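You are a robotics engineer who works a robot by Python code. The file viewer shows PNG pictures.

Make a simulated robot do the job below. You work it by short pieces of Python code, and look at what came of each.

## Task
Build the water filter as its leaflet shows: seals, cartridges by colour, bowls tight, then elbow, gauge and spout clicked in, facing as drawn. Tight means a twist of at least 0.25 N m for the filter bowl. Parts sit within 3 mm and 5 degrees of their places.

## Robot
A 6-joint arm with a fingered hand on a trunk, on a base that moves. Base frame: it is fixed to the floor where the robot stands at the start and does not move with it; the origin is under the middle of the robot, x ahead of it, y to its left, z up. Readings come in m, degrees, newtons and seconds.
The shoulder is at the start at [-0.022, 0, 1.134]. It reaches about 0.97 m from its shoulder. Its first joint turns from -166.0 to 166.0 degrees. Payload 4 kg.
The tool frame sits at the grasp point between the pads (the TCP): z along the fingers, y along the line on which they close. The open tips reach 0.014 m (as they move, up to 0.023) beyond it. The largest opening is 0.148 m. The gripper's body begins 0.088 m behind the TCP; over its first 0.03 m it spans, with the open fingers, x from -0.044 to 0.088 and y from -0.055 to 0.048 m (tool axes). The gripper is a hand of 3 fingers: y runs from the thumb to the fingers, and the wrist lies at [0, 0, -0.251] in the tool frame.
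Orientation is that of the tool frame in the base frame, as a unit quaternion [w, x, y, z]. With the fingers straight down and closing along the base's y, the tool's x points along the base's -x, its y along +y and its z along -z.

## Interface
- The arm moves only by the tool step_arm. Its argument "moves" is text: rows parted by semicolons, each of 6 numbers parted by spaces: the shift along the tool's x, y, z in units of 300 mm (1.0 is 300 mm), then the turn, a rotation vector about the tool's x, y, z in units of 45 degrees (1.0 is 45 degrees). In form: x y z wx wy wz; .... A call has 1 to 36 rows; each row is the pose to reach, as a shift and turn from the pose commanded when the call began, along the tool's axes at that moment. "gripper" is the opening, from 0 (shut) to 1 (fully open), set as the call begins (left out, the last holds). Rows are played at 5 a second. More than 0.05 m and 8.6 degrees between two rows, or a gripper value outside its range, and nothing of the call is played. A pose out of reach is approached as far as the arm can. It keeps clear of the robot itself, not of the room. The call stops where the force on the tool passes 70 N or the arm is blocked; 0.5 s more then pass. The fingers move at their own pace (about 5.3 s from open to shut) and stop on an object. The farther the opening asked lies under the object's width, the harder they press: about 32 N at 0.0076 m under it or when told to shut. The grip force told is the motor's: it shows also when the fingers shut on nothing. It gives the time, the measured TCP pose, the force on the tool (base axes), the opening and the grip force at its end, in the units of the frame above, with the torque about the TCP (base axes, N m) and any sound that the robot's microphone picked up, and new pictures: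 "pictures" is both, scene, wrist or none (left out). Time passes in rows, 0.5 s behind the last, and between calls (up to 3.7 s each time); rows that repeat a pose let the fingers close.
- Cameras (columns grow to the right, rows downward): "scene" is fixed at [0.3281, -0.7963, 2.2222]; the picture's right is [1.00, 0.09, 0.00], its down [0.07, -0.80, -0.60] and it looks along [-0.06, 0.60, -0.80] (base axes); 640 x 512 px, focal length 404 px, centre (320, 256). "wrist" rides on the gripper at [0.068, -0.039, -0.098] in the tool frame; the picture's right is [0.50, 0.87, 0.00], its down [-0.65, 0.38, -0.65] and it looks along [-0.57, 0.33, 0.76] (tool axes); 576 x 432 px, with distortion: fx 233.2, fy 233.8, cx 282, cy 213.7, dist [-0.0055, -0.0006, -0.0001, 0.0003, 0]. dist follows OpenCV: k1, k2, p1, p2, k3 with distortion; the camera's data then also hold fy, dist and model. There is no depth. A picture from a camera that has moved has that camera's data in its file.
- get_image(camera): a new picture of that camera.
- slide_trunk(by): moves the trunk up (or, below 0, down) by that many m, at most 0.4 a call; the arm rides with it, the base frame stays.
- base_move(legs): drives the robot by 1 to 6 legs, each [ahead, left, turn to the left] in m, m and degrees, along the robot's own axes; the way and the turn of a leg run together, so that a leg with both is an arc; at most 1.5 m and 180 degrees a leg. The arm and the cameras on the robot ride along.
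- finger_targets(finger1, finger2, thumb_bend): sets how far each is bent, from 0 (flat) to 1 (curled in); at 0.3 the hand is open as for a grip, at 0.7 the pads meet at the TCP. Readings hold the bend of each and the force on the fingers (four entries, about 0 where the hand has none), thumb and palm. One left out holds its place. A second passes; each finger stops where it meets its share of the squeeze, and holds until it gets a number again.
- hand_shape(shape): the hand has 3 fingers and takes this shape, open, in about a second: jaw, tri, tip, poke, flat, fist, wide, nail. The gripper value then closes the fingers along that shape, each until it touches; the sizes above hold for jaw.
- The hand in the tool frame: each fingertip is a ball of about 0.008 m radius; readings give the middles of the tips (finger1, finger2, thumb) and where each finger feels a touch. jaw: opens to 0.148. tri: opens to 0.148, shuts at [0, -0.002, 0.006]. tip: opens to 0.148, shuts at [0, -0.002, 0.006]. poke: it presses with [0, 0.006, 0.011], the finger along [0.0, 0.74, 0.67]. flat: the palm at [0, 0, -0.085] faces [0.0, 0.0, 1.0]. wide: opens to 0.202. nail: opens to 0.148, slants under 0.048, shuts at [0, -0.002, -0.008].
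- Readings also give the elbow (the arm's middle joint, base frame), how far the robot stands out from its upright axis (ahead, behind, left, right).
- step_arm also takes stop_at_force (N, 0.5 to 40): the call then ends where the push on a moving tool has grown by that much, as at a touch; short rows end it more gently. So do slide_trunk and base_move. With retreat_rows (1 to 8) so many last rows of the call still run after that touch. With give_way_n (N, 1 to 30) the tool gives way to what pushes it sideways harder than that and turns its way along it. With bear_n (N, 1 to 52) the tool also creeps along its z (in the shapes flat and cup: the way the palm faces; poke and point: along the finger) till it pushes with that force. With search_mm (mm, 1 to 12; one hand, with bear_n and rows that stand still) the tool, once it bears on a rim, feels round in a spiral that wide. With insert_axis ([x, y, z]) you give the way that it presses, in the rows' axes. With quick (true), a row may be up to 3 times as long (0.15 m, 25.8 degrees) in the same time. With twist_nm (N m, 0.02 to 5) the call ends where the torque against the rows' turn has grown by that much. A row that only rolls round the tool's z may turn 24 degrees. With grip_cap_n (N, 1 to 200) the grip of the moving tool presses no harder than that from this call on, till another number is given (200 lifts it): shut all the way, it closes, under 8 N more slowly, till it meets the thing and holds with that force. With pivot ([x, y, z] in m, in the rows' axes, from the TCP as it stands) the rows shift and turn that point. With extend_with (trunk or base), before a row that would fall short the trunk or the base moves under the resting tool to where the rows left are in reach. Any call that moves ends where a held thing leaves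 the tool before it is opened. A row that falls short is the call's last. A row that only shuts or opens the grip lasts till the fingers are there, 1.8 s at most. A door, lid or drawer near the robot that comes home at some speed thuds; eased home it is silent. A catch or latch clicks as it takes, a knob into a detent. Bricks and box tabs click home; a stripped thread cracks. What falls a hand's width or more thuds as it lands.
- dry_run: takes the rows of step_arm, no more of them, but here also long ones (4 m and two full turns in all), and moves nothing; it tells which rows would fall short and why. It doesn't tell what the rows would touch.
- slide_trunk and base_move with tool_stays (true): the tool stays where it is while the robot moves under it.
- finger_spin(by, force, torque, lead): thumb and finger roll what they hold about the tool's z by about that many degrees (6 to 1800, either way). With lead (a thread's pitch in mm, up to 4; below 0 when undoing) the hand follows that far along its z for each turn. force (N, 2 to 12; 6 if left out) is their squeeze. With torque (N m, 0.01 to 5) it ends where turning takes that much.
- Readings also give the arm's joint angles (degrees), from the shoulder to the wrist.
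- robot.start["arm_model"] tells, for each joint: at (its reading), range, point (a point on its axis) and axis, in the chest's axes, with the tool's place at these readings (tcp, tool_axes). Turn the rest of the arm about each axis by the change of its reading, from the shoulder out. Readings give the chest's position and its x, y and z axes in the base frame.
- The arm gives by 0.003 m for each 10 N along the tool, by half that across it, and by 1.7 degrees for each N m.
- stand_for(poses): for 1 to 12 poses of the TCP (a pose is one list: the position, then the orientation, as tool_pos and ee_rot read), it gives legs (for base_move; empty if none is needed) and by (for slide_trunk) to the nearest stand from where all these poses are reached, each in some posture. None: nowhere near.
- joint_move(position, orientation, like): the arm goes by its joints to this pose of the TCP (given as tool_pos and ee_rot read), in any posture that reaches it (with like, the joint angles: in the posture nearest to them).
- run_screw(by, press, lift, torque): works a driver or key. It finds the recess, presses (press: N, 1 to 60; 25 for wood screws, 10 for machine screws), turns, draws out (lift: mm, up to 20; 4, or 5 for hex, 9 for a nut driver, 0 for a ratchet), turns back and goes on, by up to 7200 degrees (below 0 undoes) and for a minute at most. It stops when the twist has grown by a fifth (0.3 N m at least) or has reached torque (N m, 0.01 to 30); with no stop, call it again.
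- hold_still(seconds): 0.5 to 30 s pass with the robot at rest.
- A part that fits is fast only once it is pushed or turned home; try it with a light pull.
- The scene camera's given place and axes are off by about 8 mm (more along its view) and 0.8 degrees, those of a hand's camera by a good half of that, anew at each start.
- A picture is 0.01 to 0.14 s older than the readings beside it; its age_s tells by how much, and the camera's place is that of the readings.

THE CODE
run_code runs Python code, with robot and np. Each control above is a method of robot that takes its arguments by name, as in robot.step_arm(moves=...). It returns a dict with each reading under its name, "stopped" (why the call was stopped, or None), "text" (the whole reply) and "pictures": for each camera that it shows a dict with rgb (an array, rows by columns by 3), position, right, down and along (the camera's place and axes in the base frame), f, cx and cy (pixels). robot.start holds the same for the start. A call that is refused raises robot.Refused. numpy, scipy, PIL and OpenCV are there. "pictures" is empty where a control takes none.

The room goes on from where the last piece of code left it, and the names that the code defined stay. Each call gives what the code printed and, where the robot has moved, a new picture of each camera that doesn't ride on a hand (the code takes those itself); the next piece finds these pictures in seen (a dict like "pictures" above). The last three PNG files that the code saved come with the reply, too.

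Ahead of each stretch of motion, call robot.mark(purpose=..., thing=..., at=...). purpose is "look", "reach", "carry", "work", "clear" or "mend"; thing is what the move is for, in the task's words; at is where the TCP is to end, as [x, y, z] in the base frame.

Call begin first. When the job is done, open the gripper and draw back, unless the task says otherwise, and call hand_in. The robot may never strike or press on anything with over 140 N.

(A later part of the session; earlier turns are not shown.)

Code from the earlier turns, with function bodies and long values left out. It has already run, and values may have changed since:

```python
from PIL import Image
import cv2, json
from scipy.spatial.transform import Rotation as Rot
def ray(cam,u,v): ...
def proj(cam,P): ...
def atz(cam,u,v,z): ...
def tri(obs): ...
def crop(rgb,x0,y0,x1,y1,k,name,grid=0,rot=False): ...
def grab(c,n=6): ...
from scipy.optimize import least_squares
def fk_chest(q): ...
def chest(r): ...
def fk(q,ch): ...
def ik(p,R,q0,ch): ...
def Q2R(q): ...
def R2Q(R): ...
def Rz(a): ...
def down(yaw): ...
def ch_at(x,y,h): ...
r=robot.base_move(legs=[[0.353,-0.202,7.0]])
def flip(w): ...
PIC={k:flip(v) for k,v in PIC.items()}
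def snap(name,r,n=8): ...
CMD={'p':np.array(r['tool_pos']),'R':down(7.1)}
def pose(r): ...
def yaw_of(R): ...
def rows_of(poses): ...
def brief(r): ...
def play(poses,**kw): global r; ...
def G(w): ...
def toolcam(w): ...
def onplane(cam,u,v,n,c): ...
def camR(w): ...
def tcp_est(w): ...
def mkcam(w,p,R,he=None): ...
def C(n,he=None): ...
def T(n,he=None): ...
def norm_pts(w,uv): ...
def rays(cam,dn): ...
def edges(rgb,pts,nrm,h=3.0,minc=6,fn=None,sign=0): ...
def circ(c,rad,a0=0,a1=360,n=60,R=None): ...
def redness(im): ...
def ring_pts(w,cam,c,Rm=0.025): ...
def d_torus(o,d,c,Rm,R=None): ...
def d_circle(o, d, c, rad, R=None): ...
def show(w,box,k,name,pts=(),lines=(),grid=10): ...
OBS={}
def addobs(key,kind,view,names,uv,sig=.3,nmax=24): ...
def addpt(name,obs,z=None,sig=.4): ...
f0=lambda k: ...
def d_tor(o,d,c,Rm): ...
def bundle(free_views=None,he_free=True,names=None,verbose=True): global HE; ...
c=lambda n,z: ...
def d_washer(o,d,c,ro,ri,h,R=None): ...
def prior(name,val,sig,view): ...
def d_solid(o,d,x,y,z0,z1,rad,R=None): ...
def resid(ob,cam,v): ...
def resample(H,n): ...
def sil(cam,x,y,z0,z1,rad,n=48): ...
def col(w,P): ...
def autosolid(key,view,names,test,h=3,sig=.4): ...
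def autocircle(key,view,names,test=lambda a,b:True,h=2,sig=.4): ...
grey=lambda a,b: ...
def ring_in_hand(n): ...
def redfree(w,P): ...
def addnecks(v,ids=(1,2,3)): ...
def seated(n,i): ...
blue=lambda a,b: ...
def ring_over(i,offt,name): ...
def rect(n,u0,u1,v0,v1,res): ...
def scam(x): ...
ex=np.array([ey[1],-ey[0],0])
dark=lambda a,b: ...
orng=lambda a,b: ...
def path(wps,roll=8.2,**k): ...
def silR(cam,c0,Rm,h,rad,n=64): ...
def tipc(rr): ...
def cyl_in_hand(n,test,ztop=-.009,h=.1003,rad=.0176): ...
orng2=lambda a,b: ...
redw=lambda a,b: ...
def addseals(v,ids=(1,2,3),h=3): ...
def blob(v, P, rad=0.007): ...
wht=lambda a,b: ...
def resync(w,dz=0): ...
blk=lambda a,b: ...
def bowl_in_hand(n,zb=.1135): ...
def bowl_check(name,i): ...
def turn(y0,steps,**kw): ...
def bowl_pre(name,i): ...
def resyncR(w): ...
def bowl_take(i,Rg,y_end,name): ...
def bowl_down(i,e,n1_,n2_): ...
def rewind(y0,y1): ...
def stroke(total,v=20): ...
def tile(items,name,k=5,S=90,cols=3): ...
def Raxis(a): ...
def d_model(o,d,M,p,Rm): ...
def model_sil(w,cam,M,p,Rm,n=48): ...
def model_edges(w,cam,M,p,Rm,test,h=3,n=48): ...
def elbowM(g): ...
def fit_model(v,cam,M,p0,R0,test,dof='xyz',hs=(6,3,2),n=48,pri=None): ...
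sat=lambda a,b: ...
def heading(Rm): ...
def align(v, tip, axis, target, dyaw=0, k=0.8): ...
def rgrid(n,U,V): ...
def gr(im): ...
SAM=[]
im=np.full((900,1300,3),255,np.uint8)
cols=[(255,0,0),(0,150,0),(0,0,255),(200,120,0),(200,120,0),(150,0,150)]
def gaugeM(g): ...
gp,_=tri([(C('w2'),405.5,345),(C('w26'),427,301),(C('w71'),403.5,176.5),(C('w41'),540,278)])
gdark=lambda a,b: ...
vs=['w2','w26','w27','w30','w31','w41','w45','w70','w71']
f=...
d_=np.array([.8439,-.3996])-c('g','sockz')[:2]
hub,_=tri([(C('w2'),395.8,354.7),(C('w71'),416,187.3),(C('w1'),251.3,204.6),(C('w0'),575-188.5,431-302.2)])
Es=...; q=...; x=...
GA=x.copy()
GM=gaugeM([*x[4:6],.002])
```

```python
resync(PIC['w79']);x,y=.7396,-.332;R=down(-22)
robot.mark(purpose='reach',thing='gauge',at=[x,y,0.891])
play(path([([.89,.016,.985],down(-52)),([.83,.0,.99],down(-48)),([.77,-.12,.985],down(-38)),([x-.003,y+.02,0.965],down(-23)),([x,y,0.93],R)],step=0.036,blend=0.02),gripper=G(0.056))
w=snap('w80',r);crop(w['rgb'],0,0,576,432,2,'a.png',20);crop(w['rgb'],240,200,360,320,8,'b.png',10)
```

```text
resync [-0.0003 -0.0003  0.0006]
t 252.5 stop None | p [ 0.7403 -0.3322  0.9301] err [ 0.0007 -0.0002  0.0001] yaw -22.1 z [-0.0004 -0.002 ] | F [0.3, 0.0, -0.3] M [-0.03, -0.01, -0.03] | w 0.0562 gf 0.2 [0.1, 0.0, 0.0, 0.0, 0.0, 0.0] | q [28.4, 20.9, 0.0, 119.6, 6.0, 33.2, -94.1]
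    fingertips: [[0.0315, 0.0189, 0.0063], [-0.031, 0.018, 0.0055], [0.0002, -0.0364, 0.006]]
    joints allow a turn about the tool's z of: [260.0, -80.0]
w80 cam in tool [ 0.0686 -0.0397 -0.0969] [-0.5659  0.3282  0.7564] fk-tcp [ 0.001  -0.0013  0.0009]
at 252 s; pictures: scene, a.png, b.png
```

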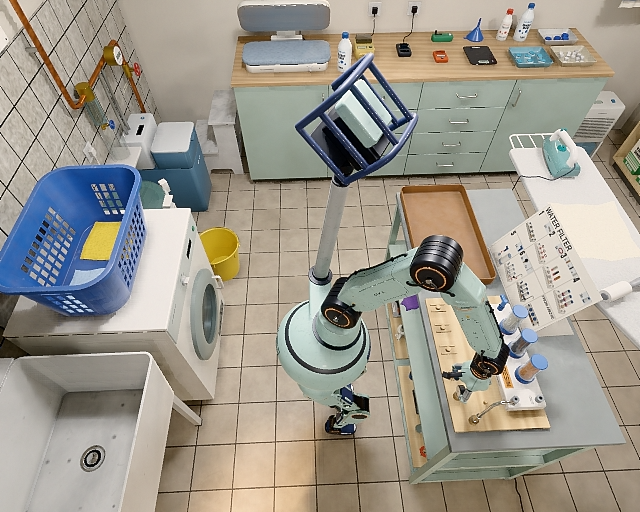

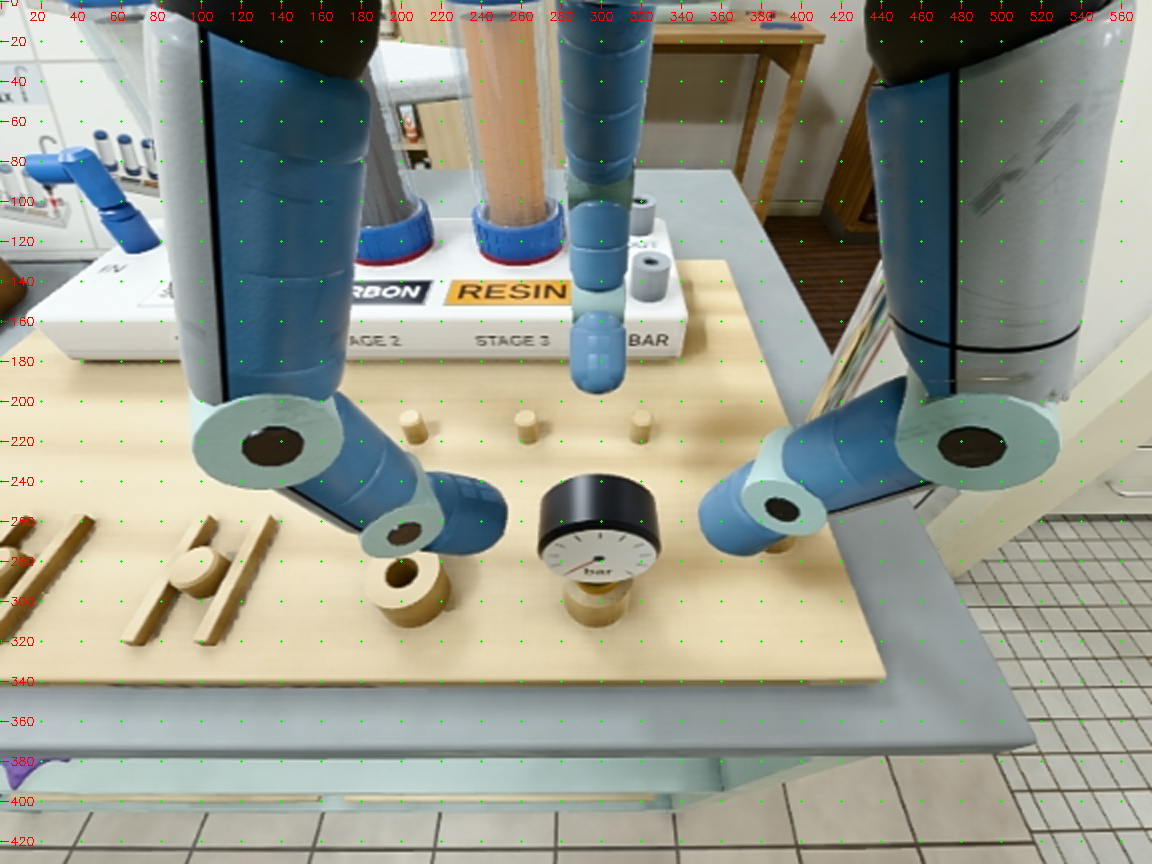

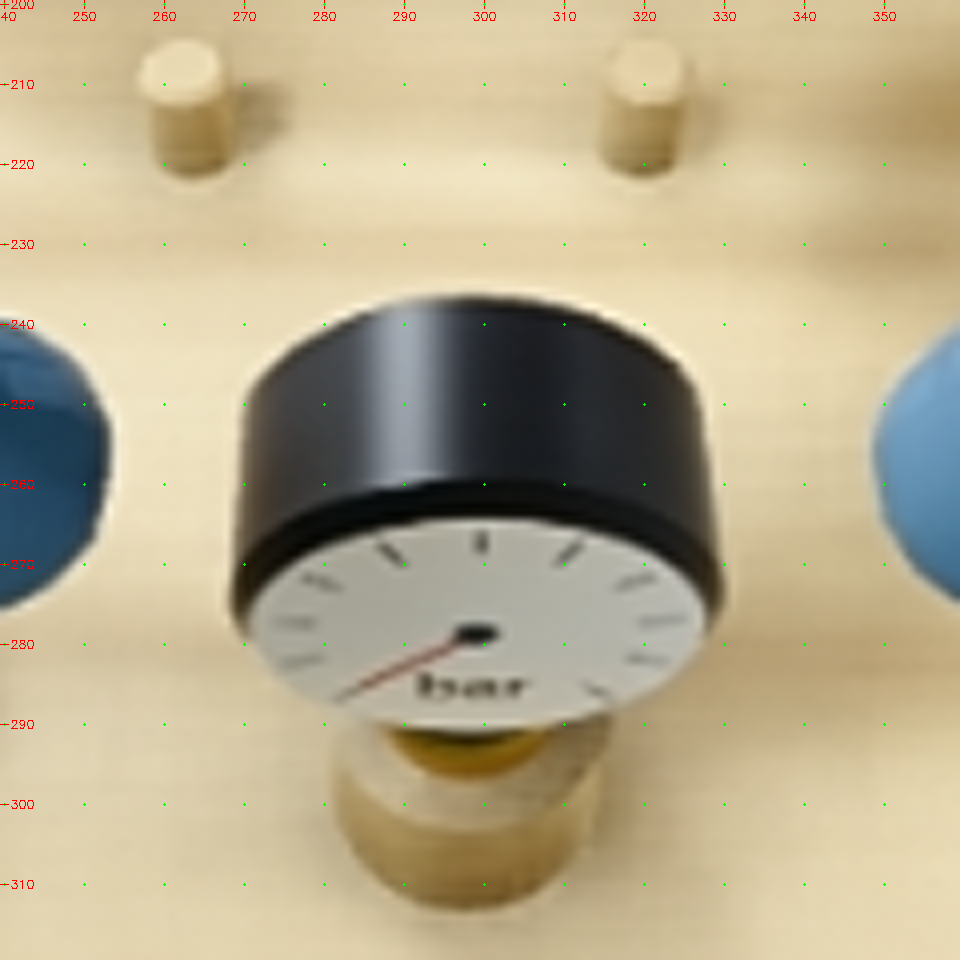

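```python
def fit_gauge(v,p0,R0,dof,geo=None,pri=None):
    w=PIC[v];cam=C(v);idx={'xyzw':[0,1,2,5],'xyw':[0,1,5],'all':list(range(6))}[dof];ng=0 if geo is not None else 3
    def un(z):
        x=np.zeros(6);x[idx]=z[:len(idx)];g=geo if geo is not None else np.array([.02,.02,.018])+z[-3:];return p0+x[:3],Rot.from_rotvec(x[3:]).as_matrix()@R0,g
    z=np.zeros(len(idx)+ng)
    for hh in (4,2.5,1.5):
        p,Rm,g=un(z);M=gaugeM([g[0],g[1],.0018]);dc=p+Rm[:,0]*(g[0]/2+.0003);RD_=Rm@Raxis([1,0,0])
        E=model_edges(w,cam,M,p,Rm,gdark,hh,64);E=E[E[:,1]<proj(cam,dc)[1]-4]
        P,N=resample(proj(cam,circ(dc,g[2],R=RD_)),60);D,ok=edges(w['rgb'],P,N,hh,sign=-1);a_,b_=col(w,D-1.5*N),col(w,D+1.5*N);D=D[ok&(a_.mean(1)>110)&(np.ptp(a_,axis=1)<35)&(b_.mean(1)<70)]
        o,d=rays(cam,norm_pts(w,E));_,d2=rays(cam,norm_pts(w,D))
        def f(z):
            p,Rm,g=un(z);return np.r_[d_model(o,d,gaugeM([g[0],g[1],.0018]),p,Rm)/.0002,d_circle(o,d2,p+Rm[:,0]*(g[0]/2+.0003),g[2],Rm@Raxis([1,0,0]))/.0002,(z[:len(idx)]/np.array(pri)[idx]) if pri is not None else []]
        q=least_squares(f,z,loss='soft_l1',x_scale=np.r_[np.array([1e-3]*3+[.02]*3)[idx],[1e-3]*ng]);z=q.x
    print(v,len(E),len(D),'rms',round(np.std(q.fun)*.2,2),'sd',np.sqrt(np.diag(np.linalg.pinv(q.jac.T@q.jac))));return (*un(z),np.vstack([E,D]))
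pg,Rg,GG,E=fit_gauge('w80',np.array([x,y,.8853]),Rz(188),'xyw');pp=tcp_est(PIC['w80'])[0];print(pg,pg-pp,heading(Rg),GG)
assert np.linalg.norm((pg-pp)[:2])<.003
p=CMD['p']+np.r_[(pg-pp)[:2],0]
play([(np.r_[p[:2],z],R) for z in (.922,.909,.897,.891)])
w=snap('w81',r);pg,Rg,GG2,E=fit_gauge('w81',np.array([x,y,.8853]),Rz(188),'xyw');pp=tcp_est(w)[0];print(pg,pg-pp,heading(Rg),GG2)
show(w,(220,160,380,310),7,'a.png',[E])
assert max(r['finger forces'])<.5 and np.linalg.norm((pg-pp)[:2])<.002
play([(CMD['p'],R)]*3,gripper=0,grip_cap_n=12)
w=snap('w82',r);crop(w['rgb'],220,160,380,310,7,'b.png',20)
```

```text
w80 33 34 rms 0.07 sd [0.0001 0.0001 0.005  0.0001 0.0001 0.0001]
[ 0.7404 -0.3328  0.8853] [ 0.0006  0.     -0.045 ] -171.94308706017864 [0.0198 0.0198 0.0182]
t 253.6 stop None | p [ 0.7418 -0.3312  0.8912] err [0.0016 0.0008 0.0002] yaw -22.1 z [-0.0004 -0.002 ] | F [0.0, -0.3, 0.2] M [0.02, -0.03, 0.01] | w 0.0562 gf 0.0 [0.0, 0.0, 0.0, 0.0, 0.0, 0.1] | q [28.0, 26.0, 0.0, 119.9, 6.9, 27.8, -94.6]
    fingertips: [[0.0315, 0.0189, 0.0063], [-0.031, 0.018, 0.0055], [0.0002, -0.0364, 0.006]]
    joints allow a turn about the tool's z of: [260.0, -70.0]
w81 cam in tool [ 0.0684 -0.0396 -0.0969] [-0.5676  0.3286  0.7549] fk-tcp [ 0.0006 -0.0022  0.0007]
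w81 27 36 rms 0.08 sd [0.0001 0.0001 0.0045 0.0002 0.0001 0.0001]
[ 0.7414 -0.3318  0.8853] [-0.0001 -0.     -0.0061] -171.87794295395764 [0.0201 0.0198 0.0182]
t 256.0 stop None | p [ 0.7419 -0.3312  0.8909] err [ 0.0017  0.0008 -0.0001] yaw -22.1 z [-0.0004 -0.002 ] | F [-0.7, -0.6, 0.0] M [-0.04, 0.03, -0.05] | w 0.0337 gf 8.6 [6.4, 7.2, 0.0, 0.0, 7.0, 0.0] | q [28.0, 26.1, 0.0, 119.9, 6.8, 27.8, -94.6]
    mean force: [-0.17, -0.11, 0.1]
    fingertips: [[0.0229, 0.0132, 0.0046], [-0.0124, 0.0074, 0.0046], [0.0001, -0.026, 0.0048]]
    touch: [[0.0183, 0.0121, 0.004], [-0.009, 0.0046, 0.0051], [-0.0007, -0.0204, 0.0047]]
    joints allow a turn about the tool's z of: [260.0, -70.0]
w82 cam in tool [ 0.0684 -0.0396 -0.0969] [-0.5678  0.3285  0.7548] fk-tcp [ 0.0001 -0.0022  0.0001]
at 256 s; pictures: scene, a.png, b.png
```

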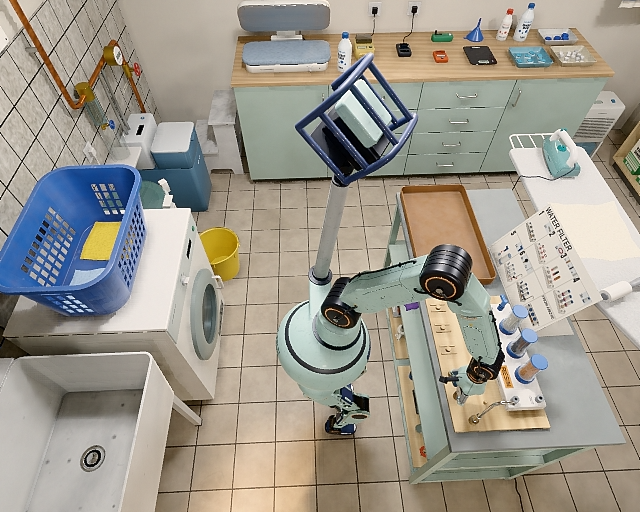

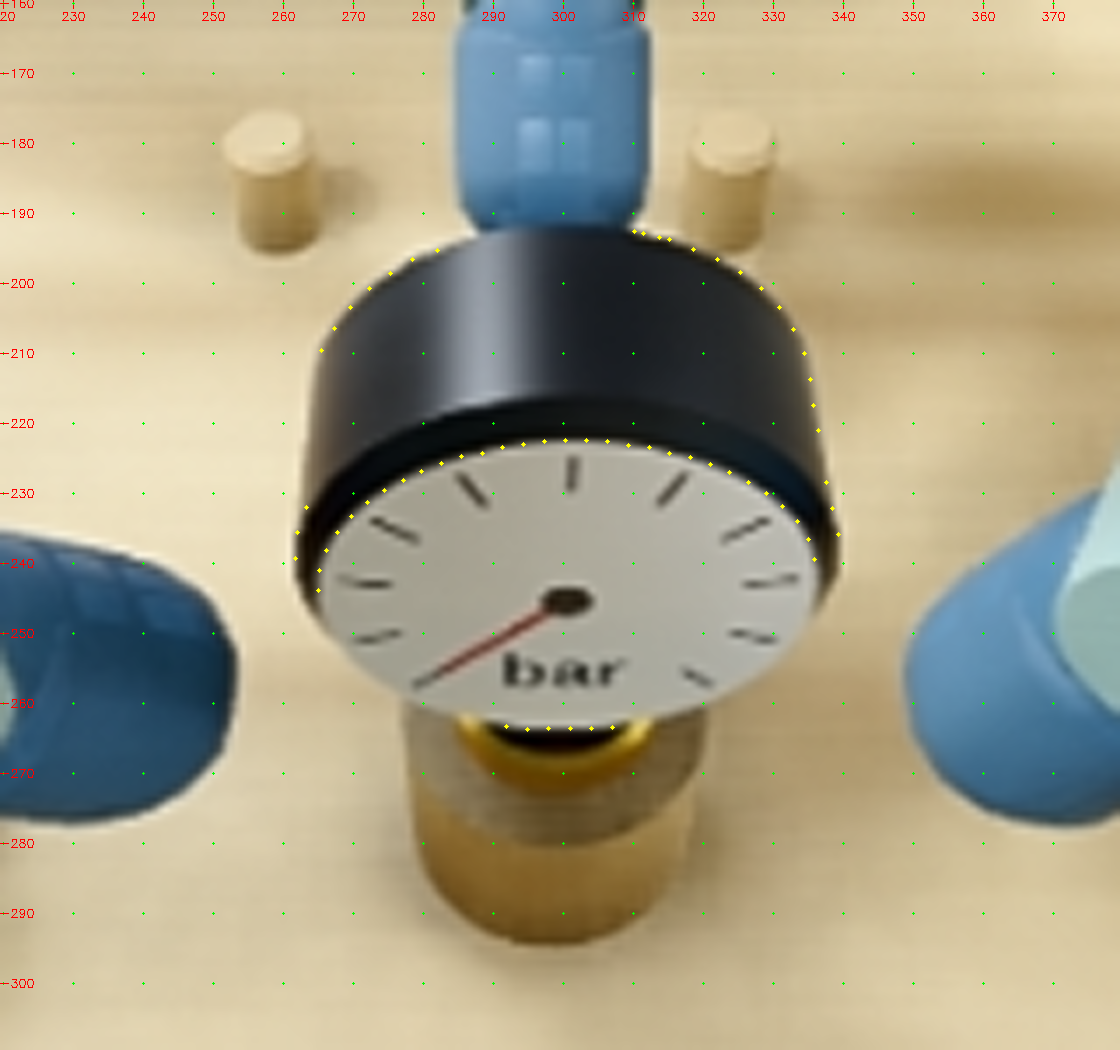

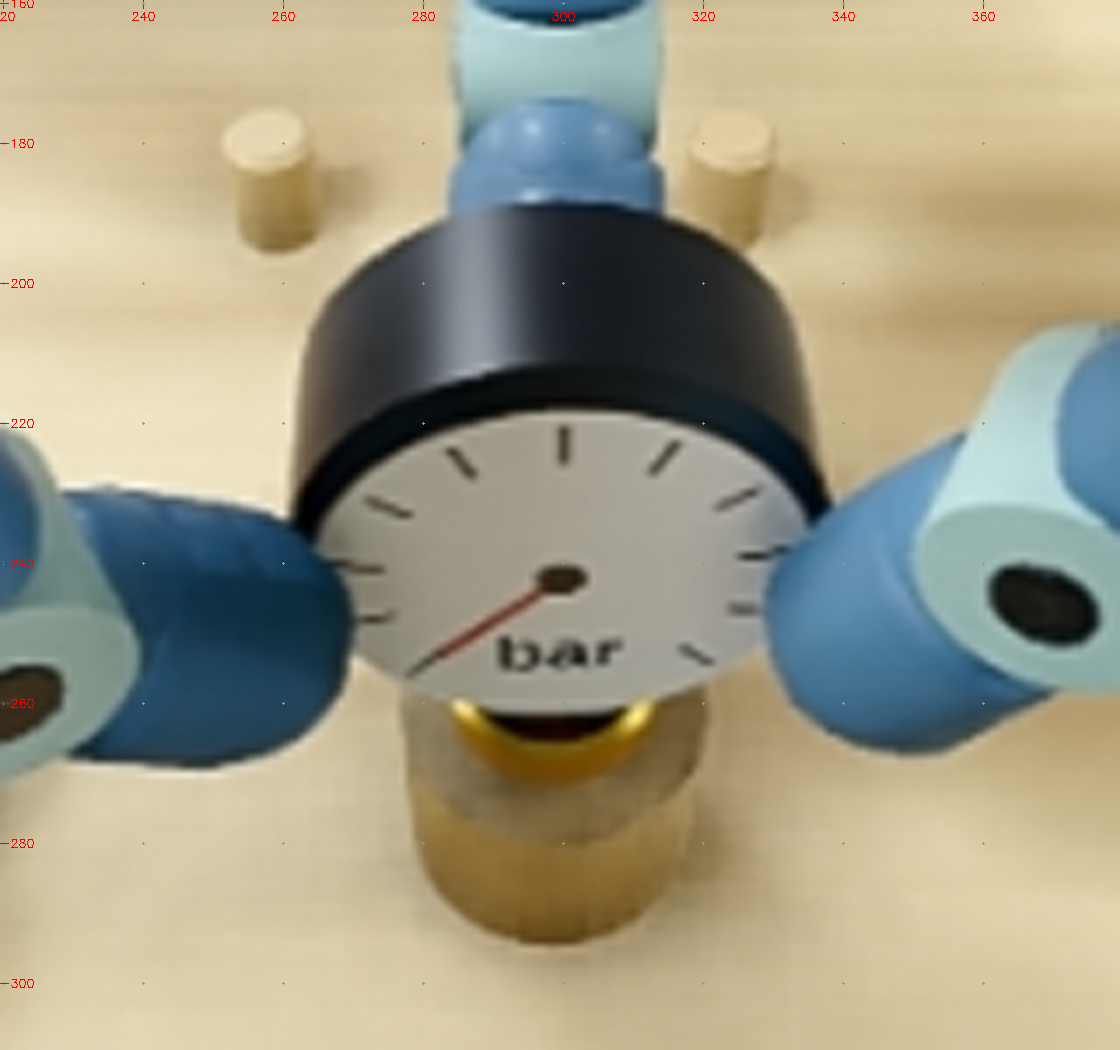

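```python
resync(PIC['w82']);a=CMD['p'].copy();n=c('g','sockz');GG=np.array([.02,.0198,.0182])
robot.mark(purpose='carry',thing='gauge',at=[n[0],n[1],0.927])
play([(a+[0,0,.004],R),(a+[0,0,.012],R)]+[q_ for q_ in path([(np.r_[a[:2],0.945],R),([.775,-.297,.972],R),([.86,-.302,.972],R),(np.r_[n[:2]+[-.003,.003],0.97],R),(np.r_[n[:2],0.956],R)],step=0.026,blend=0.018) if q_[0][2]>a[2]+.02],grip_cap_n=20)
w=snap('w83',r)
Es=[autosolid('gsock','w83',['gx','gy','topz','sockz','sockr2'],grey),autosolid('outsock','w83',['outx','outy','topz','sockz','sockr2'],grey)];print([len(e) for e in Es])
crop(w['rgb'],0,0,576,432,2,'a.png',20);show(w,(230,180,370,320),8,'b.png',[e for e in Es if len(e)])
```

```text
resync [0.0014 0.0002 0.0001]
t 259.2 stop None | p [ 0.9107 -0.3404  0.9565] err [0.0007 0.0011 0.0005] yaw -22.1 z [-0.0023 -0.0016] | F [-0.7, 0.0, 0.1] M [-0.02, 0.01, 0.0] | w 0.0325 gf 14.3 [10.9, 12.1, 0.0, 0.0, 11.6, 0.1] | q [23.3, 37.4, 0.0, 81.5, 3.3, 54.6, -85.7]
    fingertips: [[0.0229, 0.0132, 0.0046], [-0.0124, 0.0074, 0.0046], [0.0003, -0.0249, 0.0047]]
    touch: [[0.0175, 0.0118, 0.0034], [-0.0089, 0.0048, 0.0052], [-0.0013, -0.0194, 0.0053]]
    joints allow a turn about the tool's z of: [250.0, -80.0]
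w83 cam in tool [ 0.0687 -0.0392 -0.0964] [-0.5677  0.3277  0.7552] fk-tcp [ 0.0004 -0.0017  0.0007]
[34, 3]
at 259 s; pictures: scene, a.png, b.png
```

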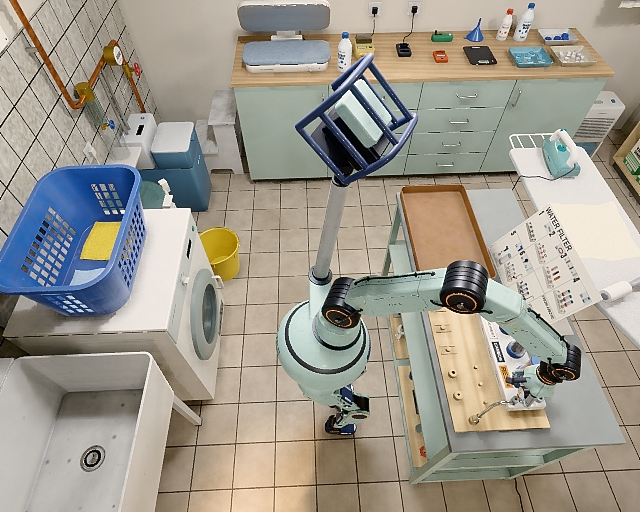

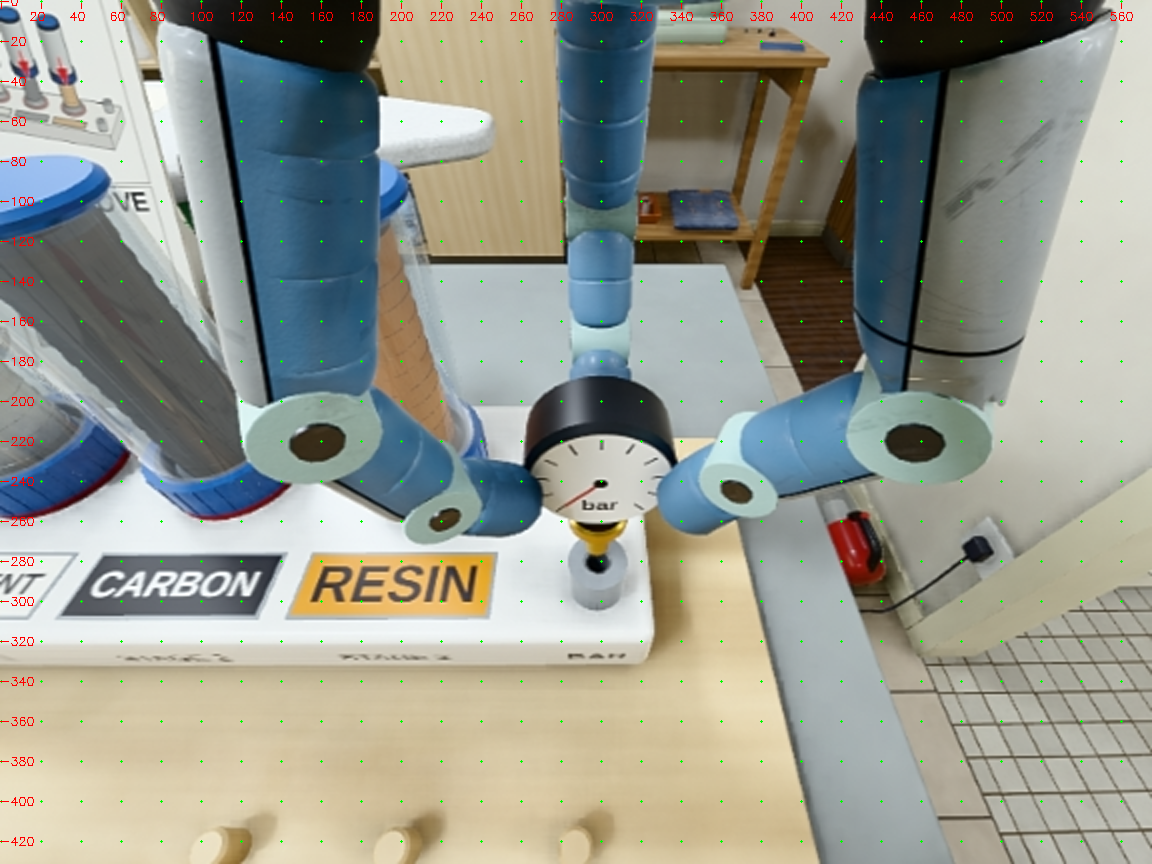

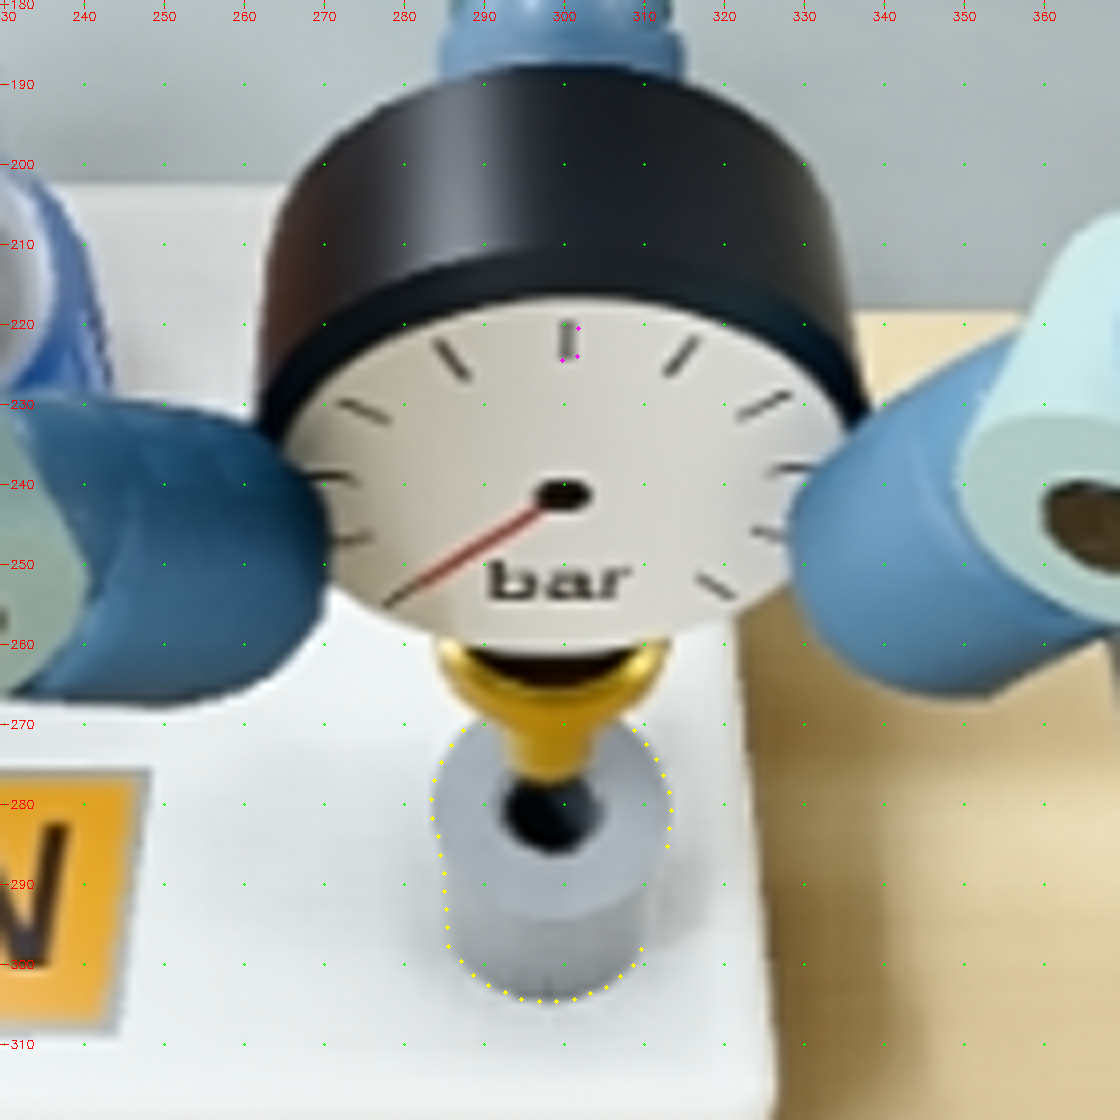

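```python
import inspect
bundle(['w83'],False)
pp,RR=PIC['w83']['pose']
for dof in ('xyzw','all'):
    p,Rm,g,pts=fit_gauge('w83',pp+[0,0,-.0045],Rz(188),dof,geo=GG,pri=[.002]*3+[.03]*3)
    print(p,p-pp,heading(Rm),Rm[:,2],'tip',p-.049*Rm[:,2],c('g','sockz'))
cam=C('w83');uv=proj(cam,p-.03*Rm[:,2]).ravel();print(uv)
x,y=int(uv[0]),int(uv[1])
show(PIC['w83'],(x-90,y-100,x+90,y+70),5,'a.png',pts=[pts],lines=[proj(cam,circ(c('g','sockz'),.0108)),proj(cam,circ(p-.049*Rm[:,2],.004))])
```

```text
w83 dp [-0.3 -0.3 -0.1] [ 0.01  0.02 -0.  ] p [ 0.91   -0.341   0.9563]

worst [(0.7, 'gx', 'w83')]
w83 25 26 rms 0.13 sd [0.0003 0.0001 0.0003 0.0043]
[ 0.9124 -0.3402  0.9509] [ 0.0025  0.0008 -0.0054] -171.095692677751 [0. 0. 1.] tip [ 0.9124 -0.3402  0.9019] [ 0.91   -0.3415  0.8902]
w83 26 32 rms 0.07 sd [0.0002 0.0001 0.0002 0.0302 0.0056 0.0043]
[ 0.9107 -0.3404  0.9519] [ 0.0007  0.0006 -0.0044] -171.16881655681607 [0.037  0.0035 0.9993] tip [ 0.9089 -0.3406  0.9029] [ 0.91   -0.3415  0.8902]
[298.0118 257.4435]
at 259 s; pictures: a.png
```

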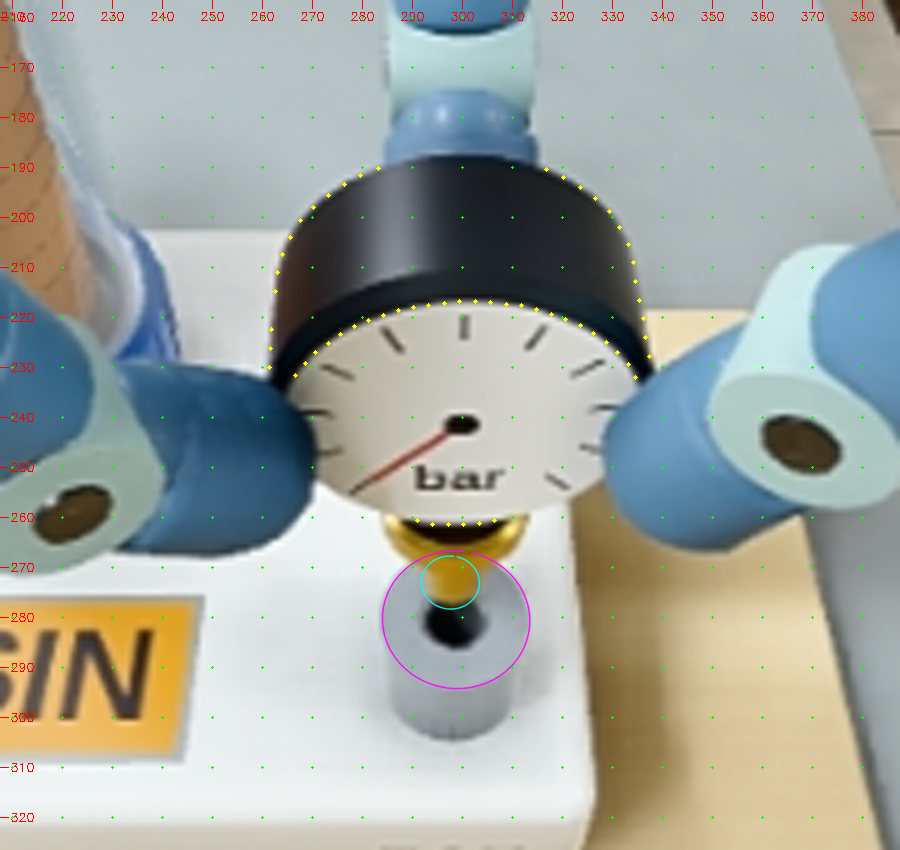

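```python
tip=p-.049*Rm[:,2]
p1,R1=align('w83',tip,Rm[:,2],c('g','sockz'),dyaw=-.7,k=.7);print(p1,R1)
robot.mark(purpose='carry',thing='gauge',at=[float(p1[0]),float(p1[1]),0.927])
poses=[(np.r_[p1[:2],z],R1) for z in (0.952,0.948,0.944,0.940,0.936,0.932,0.929,0.927)]
play(poses,stop_at_force=6)
w=snap('w84',r)
crop(w['rgb'],208,157,388,327,5,'a.png',10)
```

```text
[ 0.9098 -0.3425  0.956 ] [[-0.9222  0.3858  0.0259]
 [ 0.3859  0.9225  0.0021]
 [-0.0231  0.012  -0.9997]]
t 261.2 stop None | p [ 0.9097 -0.3425  0.9282] err [-0.0001  0.      0.0012] yaw -22.6 z [0.0247 0.0012] | F [0.0, 0.8, 0.5] M [0.02, -0.03, -0.02] | w 0.0324 gf 14.2 [10.7, 13.7, 0.0, 0.1, 12.3, 0.0] | q [23.5, 39.0, 0.0, 84.0, 4.2, 49.2, -86.2]
    fingertips: [[0.0217, 0.0133, 0.0043], [-0.0142, 0.007, 0.0051], [0.0003, -0.0249, 0.0047]]
    touch: [[0.0168, 0.0121, 0.0042], [-0.01, 0.0052, 0.0044], [-0.0016, -0.0199, 0.0053]]
    joints allow a turn about the tool's z of: [260.0, -80.0]
w84 cam in tool [ 0.07   -0.0378 -0.0973] [-0.5665  0.3261  0.7567] fk-tcp [ 0.0006 -0.0009  0.    ]
at 261 s; pictures: scene, a.png
```

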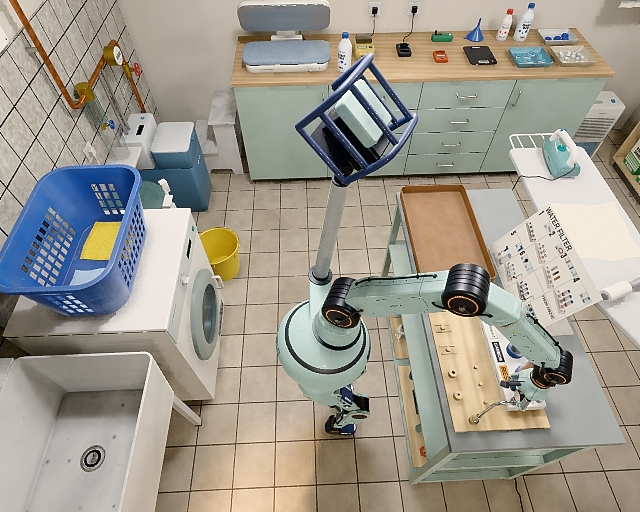

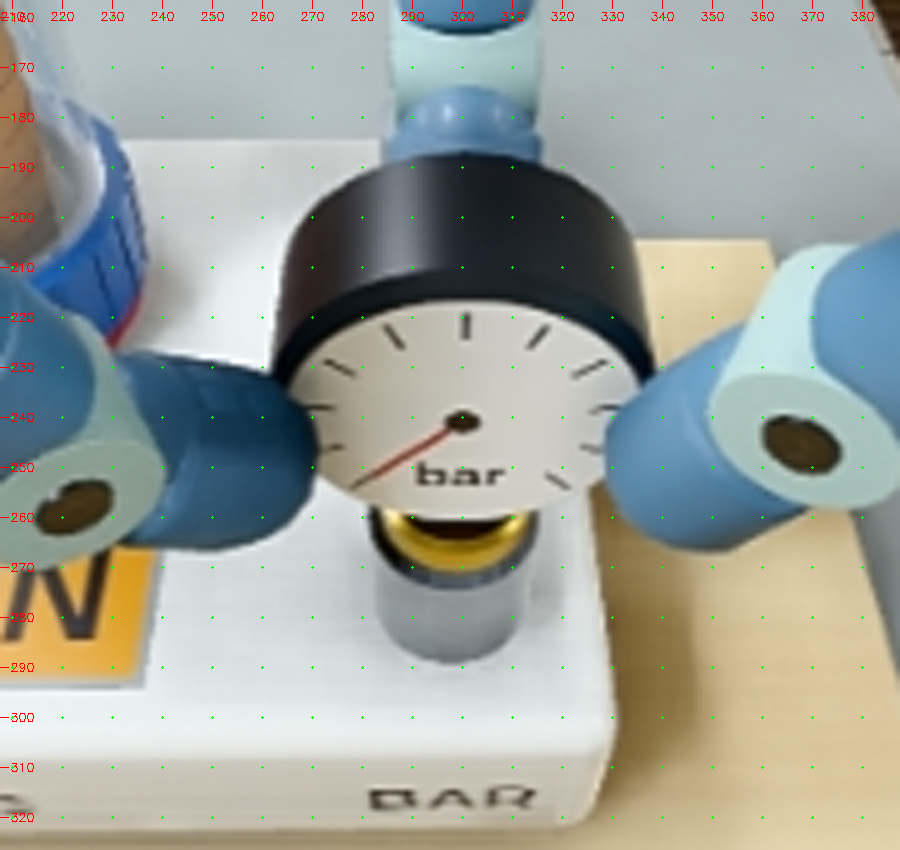

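```python
pp,RR=tcp_est(PIC['w84'])
print([ (k,o['names']) for k,o in OBS.items() if o['view']=='w83'])
E=autosolid('gsock','w84',OBS[[k for k,o in OBS.items() if o['view']=='w83'][0]]['names'],grey);print(len(E))
bundle(['w84'],False)
for dof in ('xyzw','all'):
    p,Rm,g,pts=fit_gauge('w84',pp+[0,0,-.0045],Rz(188),dof,geo=GG,pri=[.002]*3+[.03]*3)
    print(p,p-pp,heading(Rm),Rm[:,2],'tip',p-.049*Rm[:,2],c('g','sockz'))
```

```text
[(('gsock', 'w83'), ['gx', 'gy', 'topz', 'sockz', 'sockr2'])]
25
w84 dp [-0.4  0.1  0.3] [-0.01  0.02  0.  ] p [ 0.9085 -0.3419  0.9288]

worst [(1.1, 'gx', 'w84')]
w84 27 31 rms 0.07 sd [0.0002 0.     0.0002 0.0043]
[ 0.9096 -0.3416  0.9245] [ 0.0007  0.0004 -0.004 ] -172.8865001969528 [0. 0. 1.] tip [ 0.9096 -0.3416  0.8755] [ 0.91   -0.3415  0.8902]
w84 27 31 rms 0.06 sd [0.0002 0.     0.0002 0.0297 0.0051 0.0043]
[ 0.9096 -0.3416  0.9245] [ 0.0007  0.0004 -0.004 ] -172.84671151645702 [0.0027 0.0004 1.    ] tip [ 0.9095 -0.3416  0.8755] [ 0.91   -0.3415  0.8902]
at 261 s; pictures: none, as the robot has not moved
```

```python
R2=Rz(.6)@CMD['R'];xy=CMD['p'][:2].copy()
robot.mark(purpose='work',thing='gauge',at=[float(xy[0]),float(xy[1]),0.922])
play([(np.r_[xy,z],R2) for z in (0.925,0.923,0.9215,0.9205)],stop_at_force=14)
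w=snap('w85',r)
crop(w['rgb'],208,157,388,327,5,'a.png',10)
print(r['text'])
```

```text
t 262.3 stop None | p [ 0.9092 -0.3429  0.9235] err [-0.0006 -0.0004  0.003 ] yaw -22.1 z [ 0.0283 -0.0015] | F [-0.8, 0.8, 11.7] M [-0.03, 0.02, -0.04] | w 0.0336 gf 19.8 [16.9, 20.9, 0.1, 0.1, 18.8, 0.0] | q [23.5, 39.3, 0.0, 84.0, 4.3, 48.8, -86.8]
    fingertips: [[0.0217, 0.013, 0.004], [-0.0135, 0.0073, 0.005], [0.0003, -0.0249, 0.0047]]
    touch: [[0.0172, 0.0124, 0.004], [-0.0092, 0.005, 0.0049], [-0.0011, -0.0193, 0.004]]
    joints allow a turn about the tool's z of: [260.0, -80.0]
    heard: snap
w85 cam in tool [ 0.0674 -0.0376 -0.1002] [-0.5656  0.327   0.757 ] fk-tcp [0.001  0.0003 0.0012]
t: 262.3
tool_pos: [0.9092, -0.3429, 0.9235]
ee_rot: [0.014, 0.192, 0.981, 0.002]
wrist_force: [-0.8, 0.8, 11.7]
moment: [-0.03, 0.02, -0.04]
grip_width: 0.0336
gripper_force: 19.8
shape: jaw
bend: [0.61, 0.67, 0.6]
finger forces: [16.9, 20.9, 0.1, 0.1, 18.8, 0.0]
fingertips: [[0.0217, 0.013, 0.004], [-0.0135, 0.0073, 0.005], [0.0003, -0.0249, 0.0047]]
touch: [[0.0172, 0.0124, 0.004], [-0.0092, 0.005, 0.0049], [-0.0011, -0.0193, 0.004]]
joint angles: [23.5, 39.3, 0.0, 84.0, 4.3, 48.8, -86.8]
elbow: [0.6287, -0.252, 1.3661]
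joints allow a turn about the tool's z of: [260.0, -80.0]
trunk travel left (down, up): [-0.282, 0.035]
robot x, y, heading: [0.3669, -0.1783, 7.1]
stands out: [0.579, 0.273, 0.362, 0.294]
chest position: [0.3117, -0.1851, 1.137]
chest axes: [[0.9847, 0.1235, -0.123], [-0.1245, 0.9922, -0.0004], [0.122, 0.0157, 0.9924]]
heard: snap
at 262 s; pictures: scene, a.png
```

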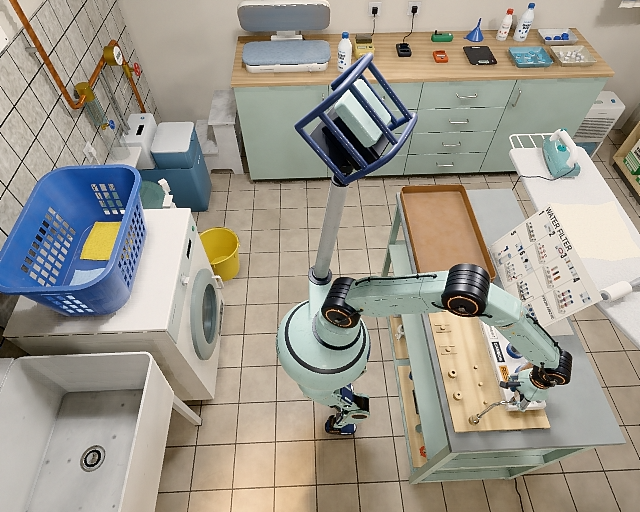

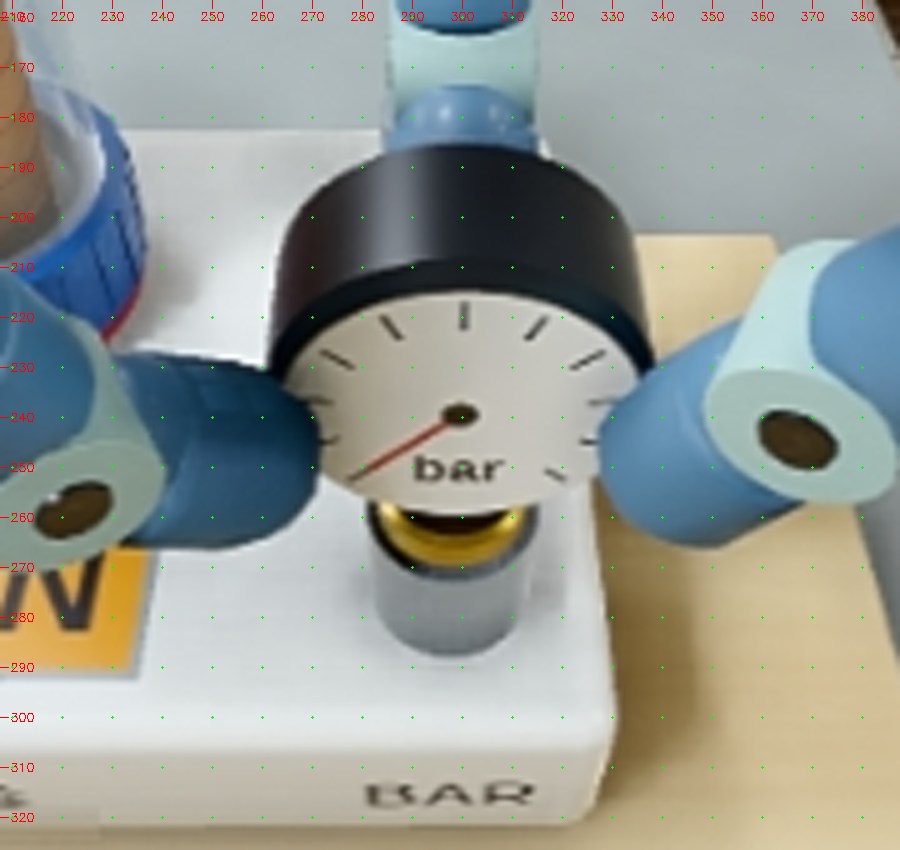

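```python
robot.mark(purpose='work',thing='gauge',at=[float(xy[0]),float(xy[1]),0.926])
play([(np.r_[xy,z],R2) for z in (0.9235,0.9255,0.9265)])
w=snap('w86',r)
for v in ('w85','w86'):
    E=autosolid('gsock',v,['gx','gy','topz','sockz','sockr2'],grey);bundle([v],False);pp=PIC[v]['pose'][0]
    p,Rm,g,pts=fit_gauge(v,pp+[0,0,-.003],Rz(188),'xyzw',geo=GG,pri=[.002]*3+[.03]*3);print(p,p-pp,heading(Rm))
crop(w['rgb'],208,157,388,327,5,'a.png',10)
```

```text
t 263.4 stop None | p [ 0.9102 -0.3423  0.926 ] err [ 0.0004  0.0002 -0.0005] yaw -22.1 z [ 0.0263 -0.0011] | F [-0.1, 0.3, -2.4] M [0.04, 0.02, -0.06] | w 0.0336 gf 18.1 [11.1, 14.3, 0.0, 0.0, 13.4, 0.0] | q [23.5, 39.1, 0.0, 84.0, 4.3, 49.1, -86.7]
    fingertips: [[0.0223, 0.0138, 0.0051], [-0.0134, 0.0067, 0.0054], [0.0003, -0.0249, 0.0047]]
    touch: [[0.0175, 0.0121, 0.0038], [-0.009, 0.0052, 0.0049], [-0.001, -0.0194, 0.0047]]
    joints allow a turn about the tool's z of: [260.0, -80.0]
w86 cam in tool [ 0.0693 -0.0377 -0.0966] [-0.5644  0.3274  0.7579] fk-tcp [-0.0005 -0.0003  0.0013]
w85 dp [-0.9  0.6  0.9] [0.02 0.04 0.  ] p [ 0.9087 -0.3421  0.9262]

worst [(2.6, 'gx', 'w85')]
w85 27 31 rms 0.07 sd [0.0002 0.     0.0002 0.0043]
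[ 0.9098 -0.3415  0.9232] [ 0.001   0.0006 -0.003 ] -172.22006396346794
w86 dp [-0.7 -0.   0.3] [0.01 0.03 0.  ] p [ 0.909  -0.3419  0.9263]

worst [(1.3, 'gx', 'w86')]
w86 26 31 rms 0.06 sd [0.0002 0.     0.0002 0.0042]
[ 0.9101 -0.3413  0.9223] [ 0.0011  0.0005 -0.004 ] -172.36476351240063
at 263 s; pictures: scene, a.png
```

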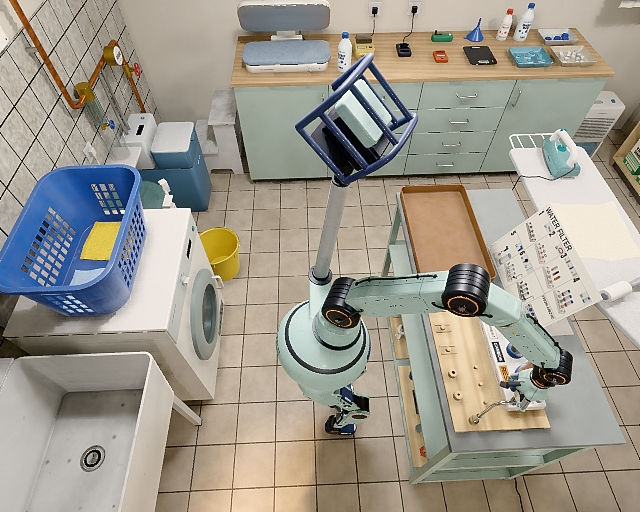

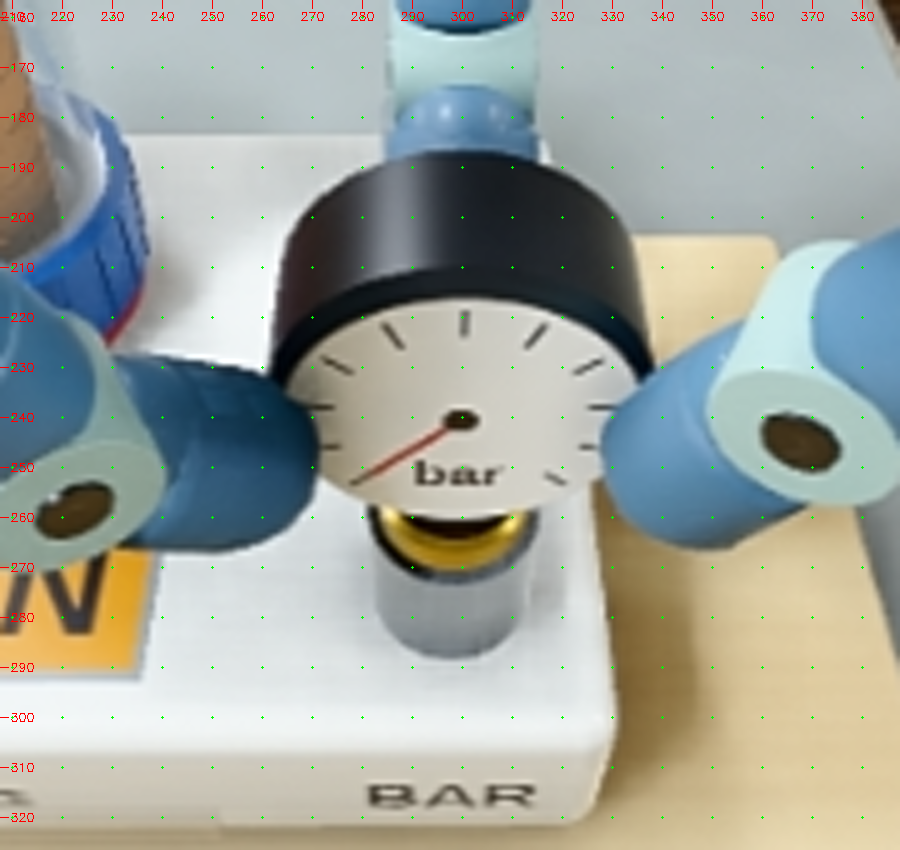

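```python
SP=np.array([0.784,-0.4068])
p0=CMD['p'].copy()
robot.mark(purpose='clear',thing='gauge',at=[0.91,-0.3415,0.975])
play([(p0,CMD['R'])]*2+path([(np.array([0.910,-0.3418,0.975]),down(-22))],step=.02),gripper=G(.056),grip_cap_n=8)
w=snap('w87',r)
Image.fromarray(w['rgb']).resize((1152,864),Image.LANCZOS).save('a.png')
```

```text
t 265.6 stop None | p [ 0.9092 -0.3423  0.9765] err [-0.0008 -0.0005  0.0015] yaw -22.0 z [ 0.0051 -0.0051] | F [0.3, 0.2, 0.4] M [0.01, -0.04, 0.01] | w 0.0574 gf 0.0 [0.0, 0.1, 0.0, 0.0, 0.1, 0.0] | q [23.5, 35.7, 0.0, 81.1, 3.3, 56.4, -85.8]
    fingertips: [[0.031, 0.0176, 0.0045], [-0.0311, 0.0186, 0.006], [-0.001, -0.0357, 0.0062]]
    joints allow a turn about the tool's z of: [250.0, -80.0]
w87 cam in tool [ 0.0676 -0.038  -0.0974] [-0.5672  0.3285  0.7553] fk-tcp [ 0.0007 -0.0001  0.0008]
at 266 s; pictures: scene, a.png
```

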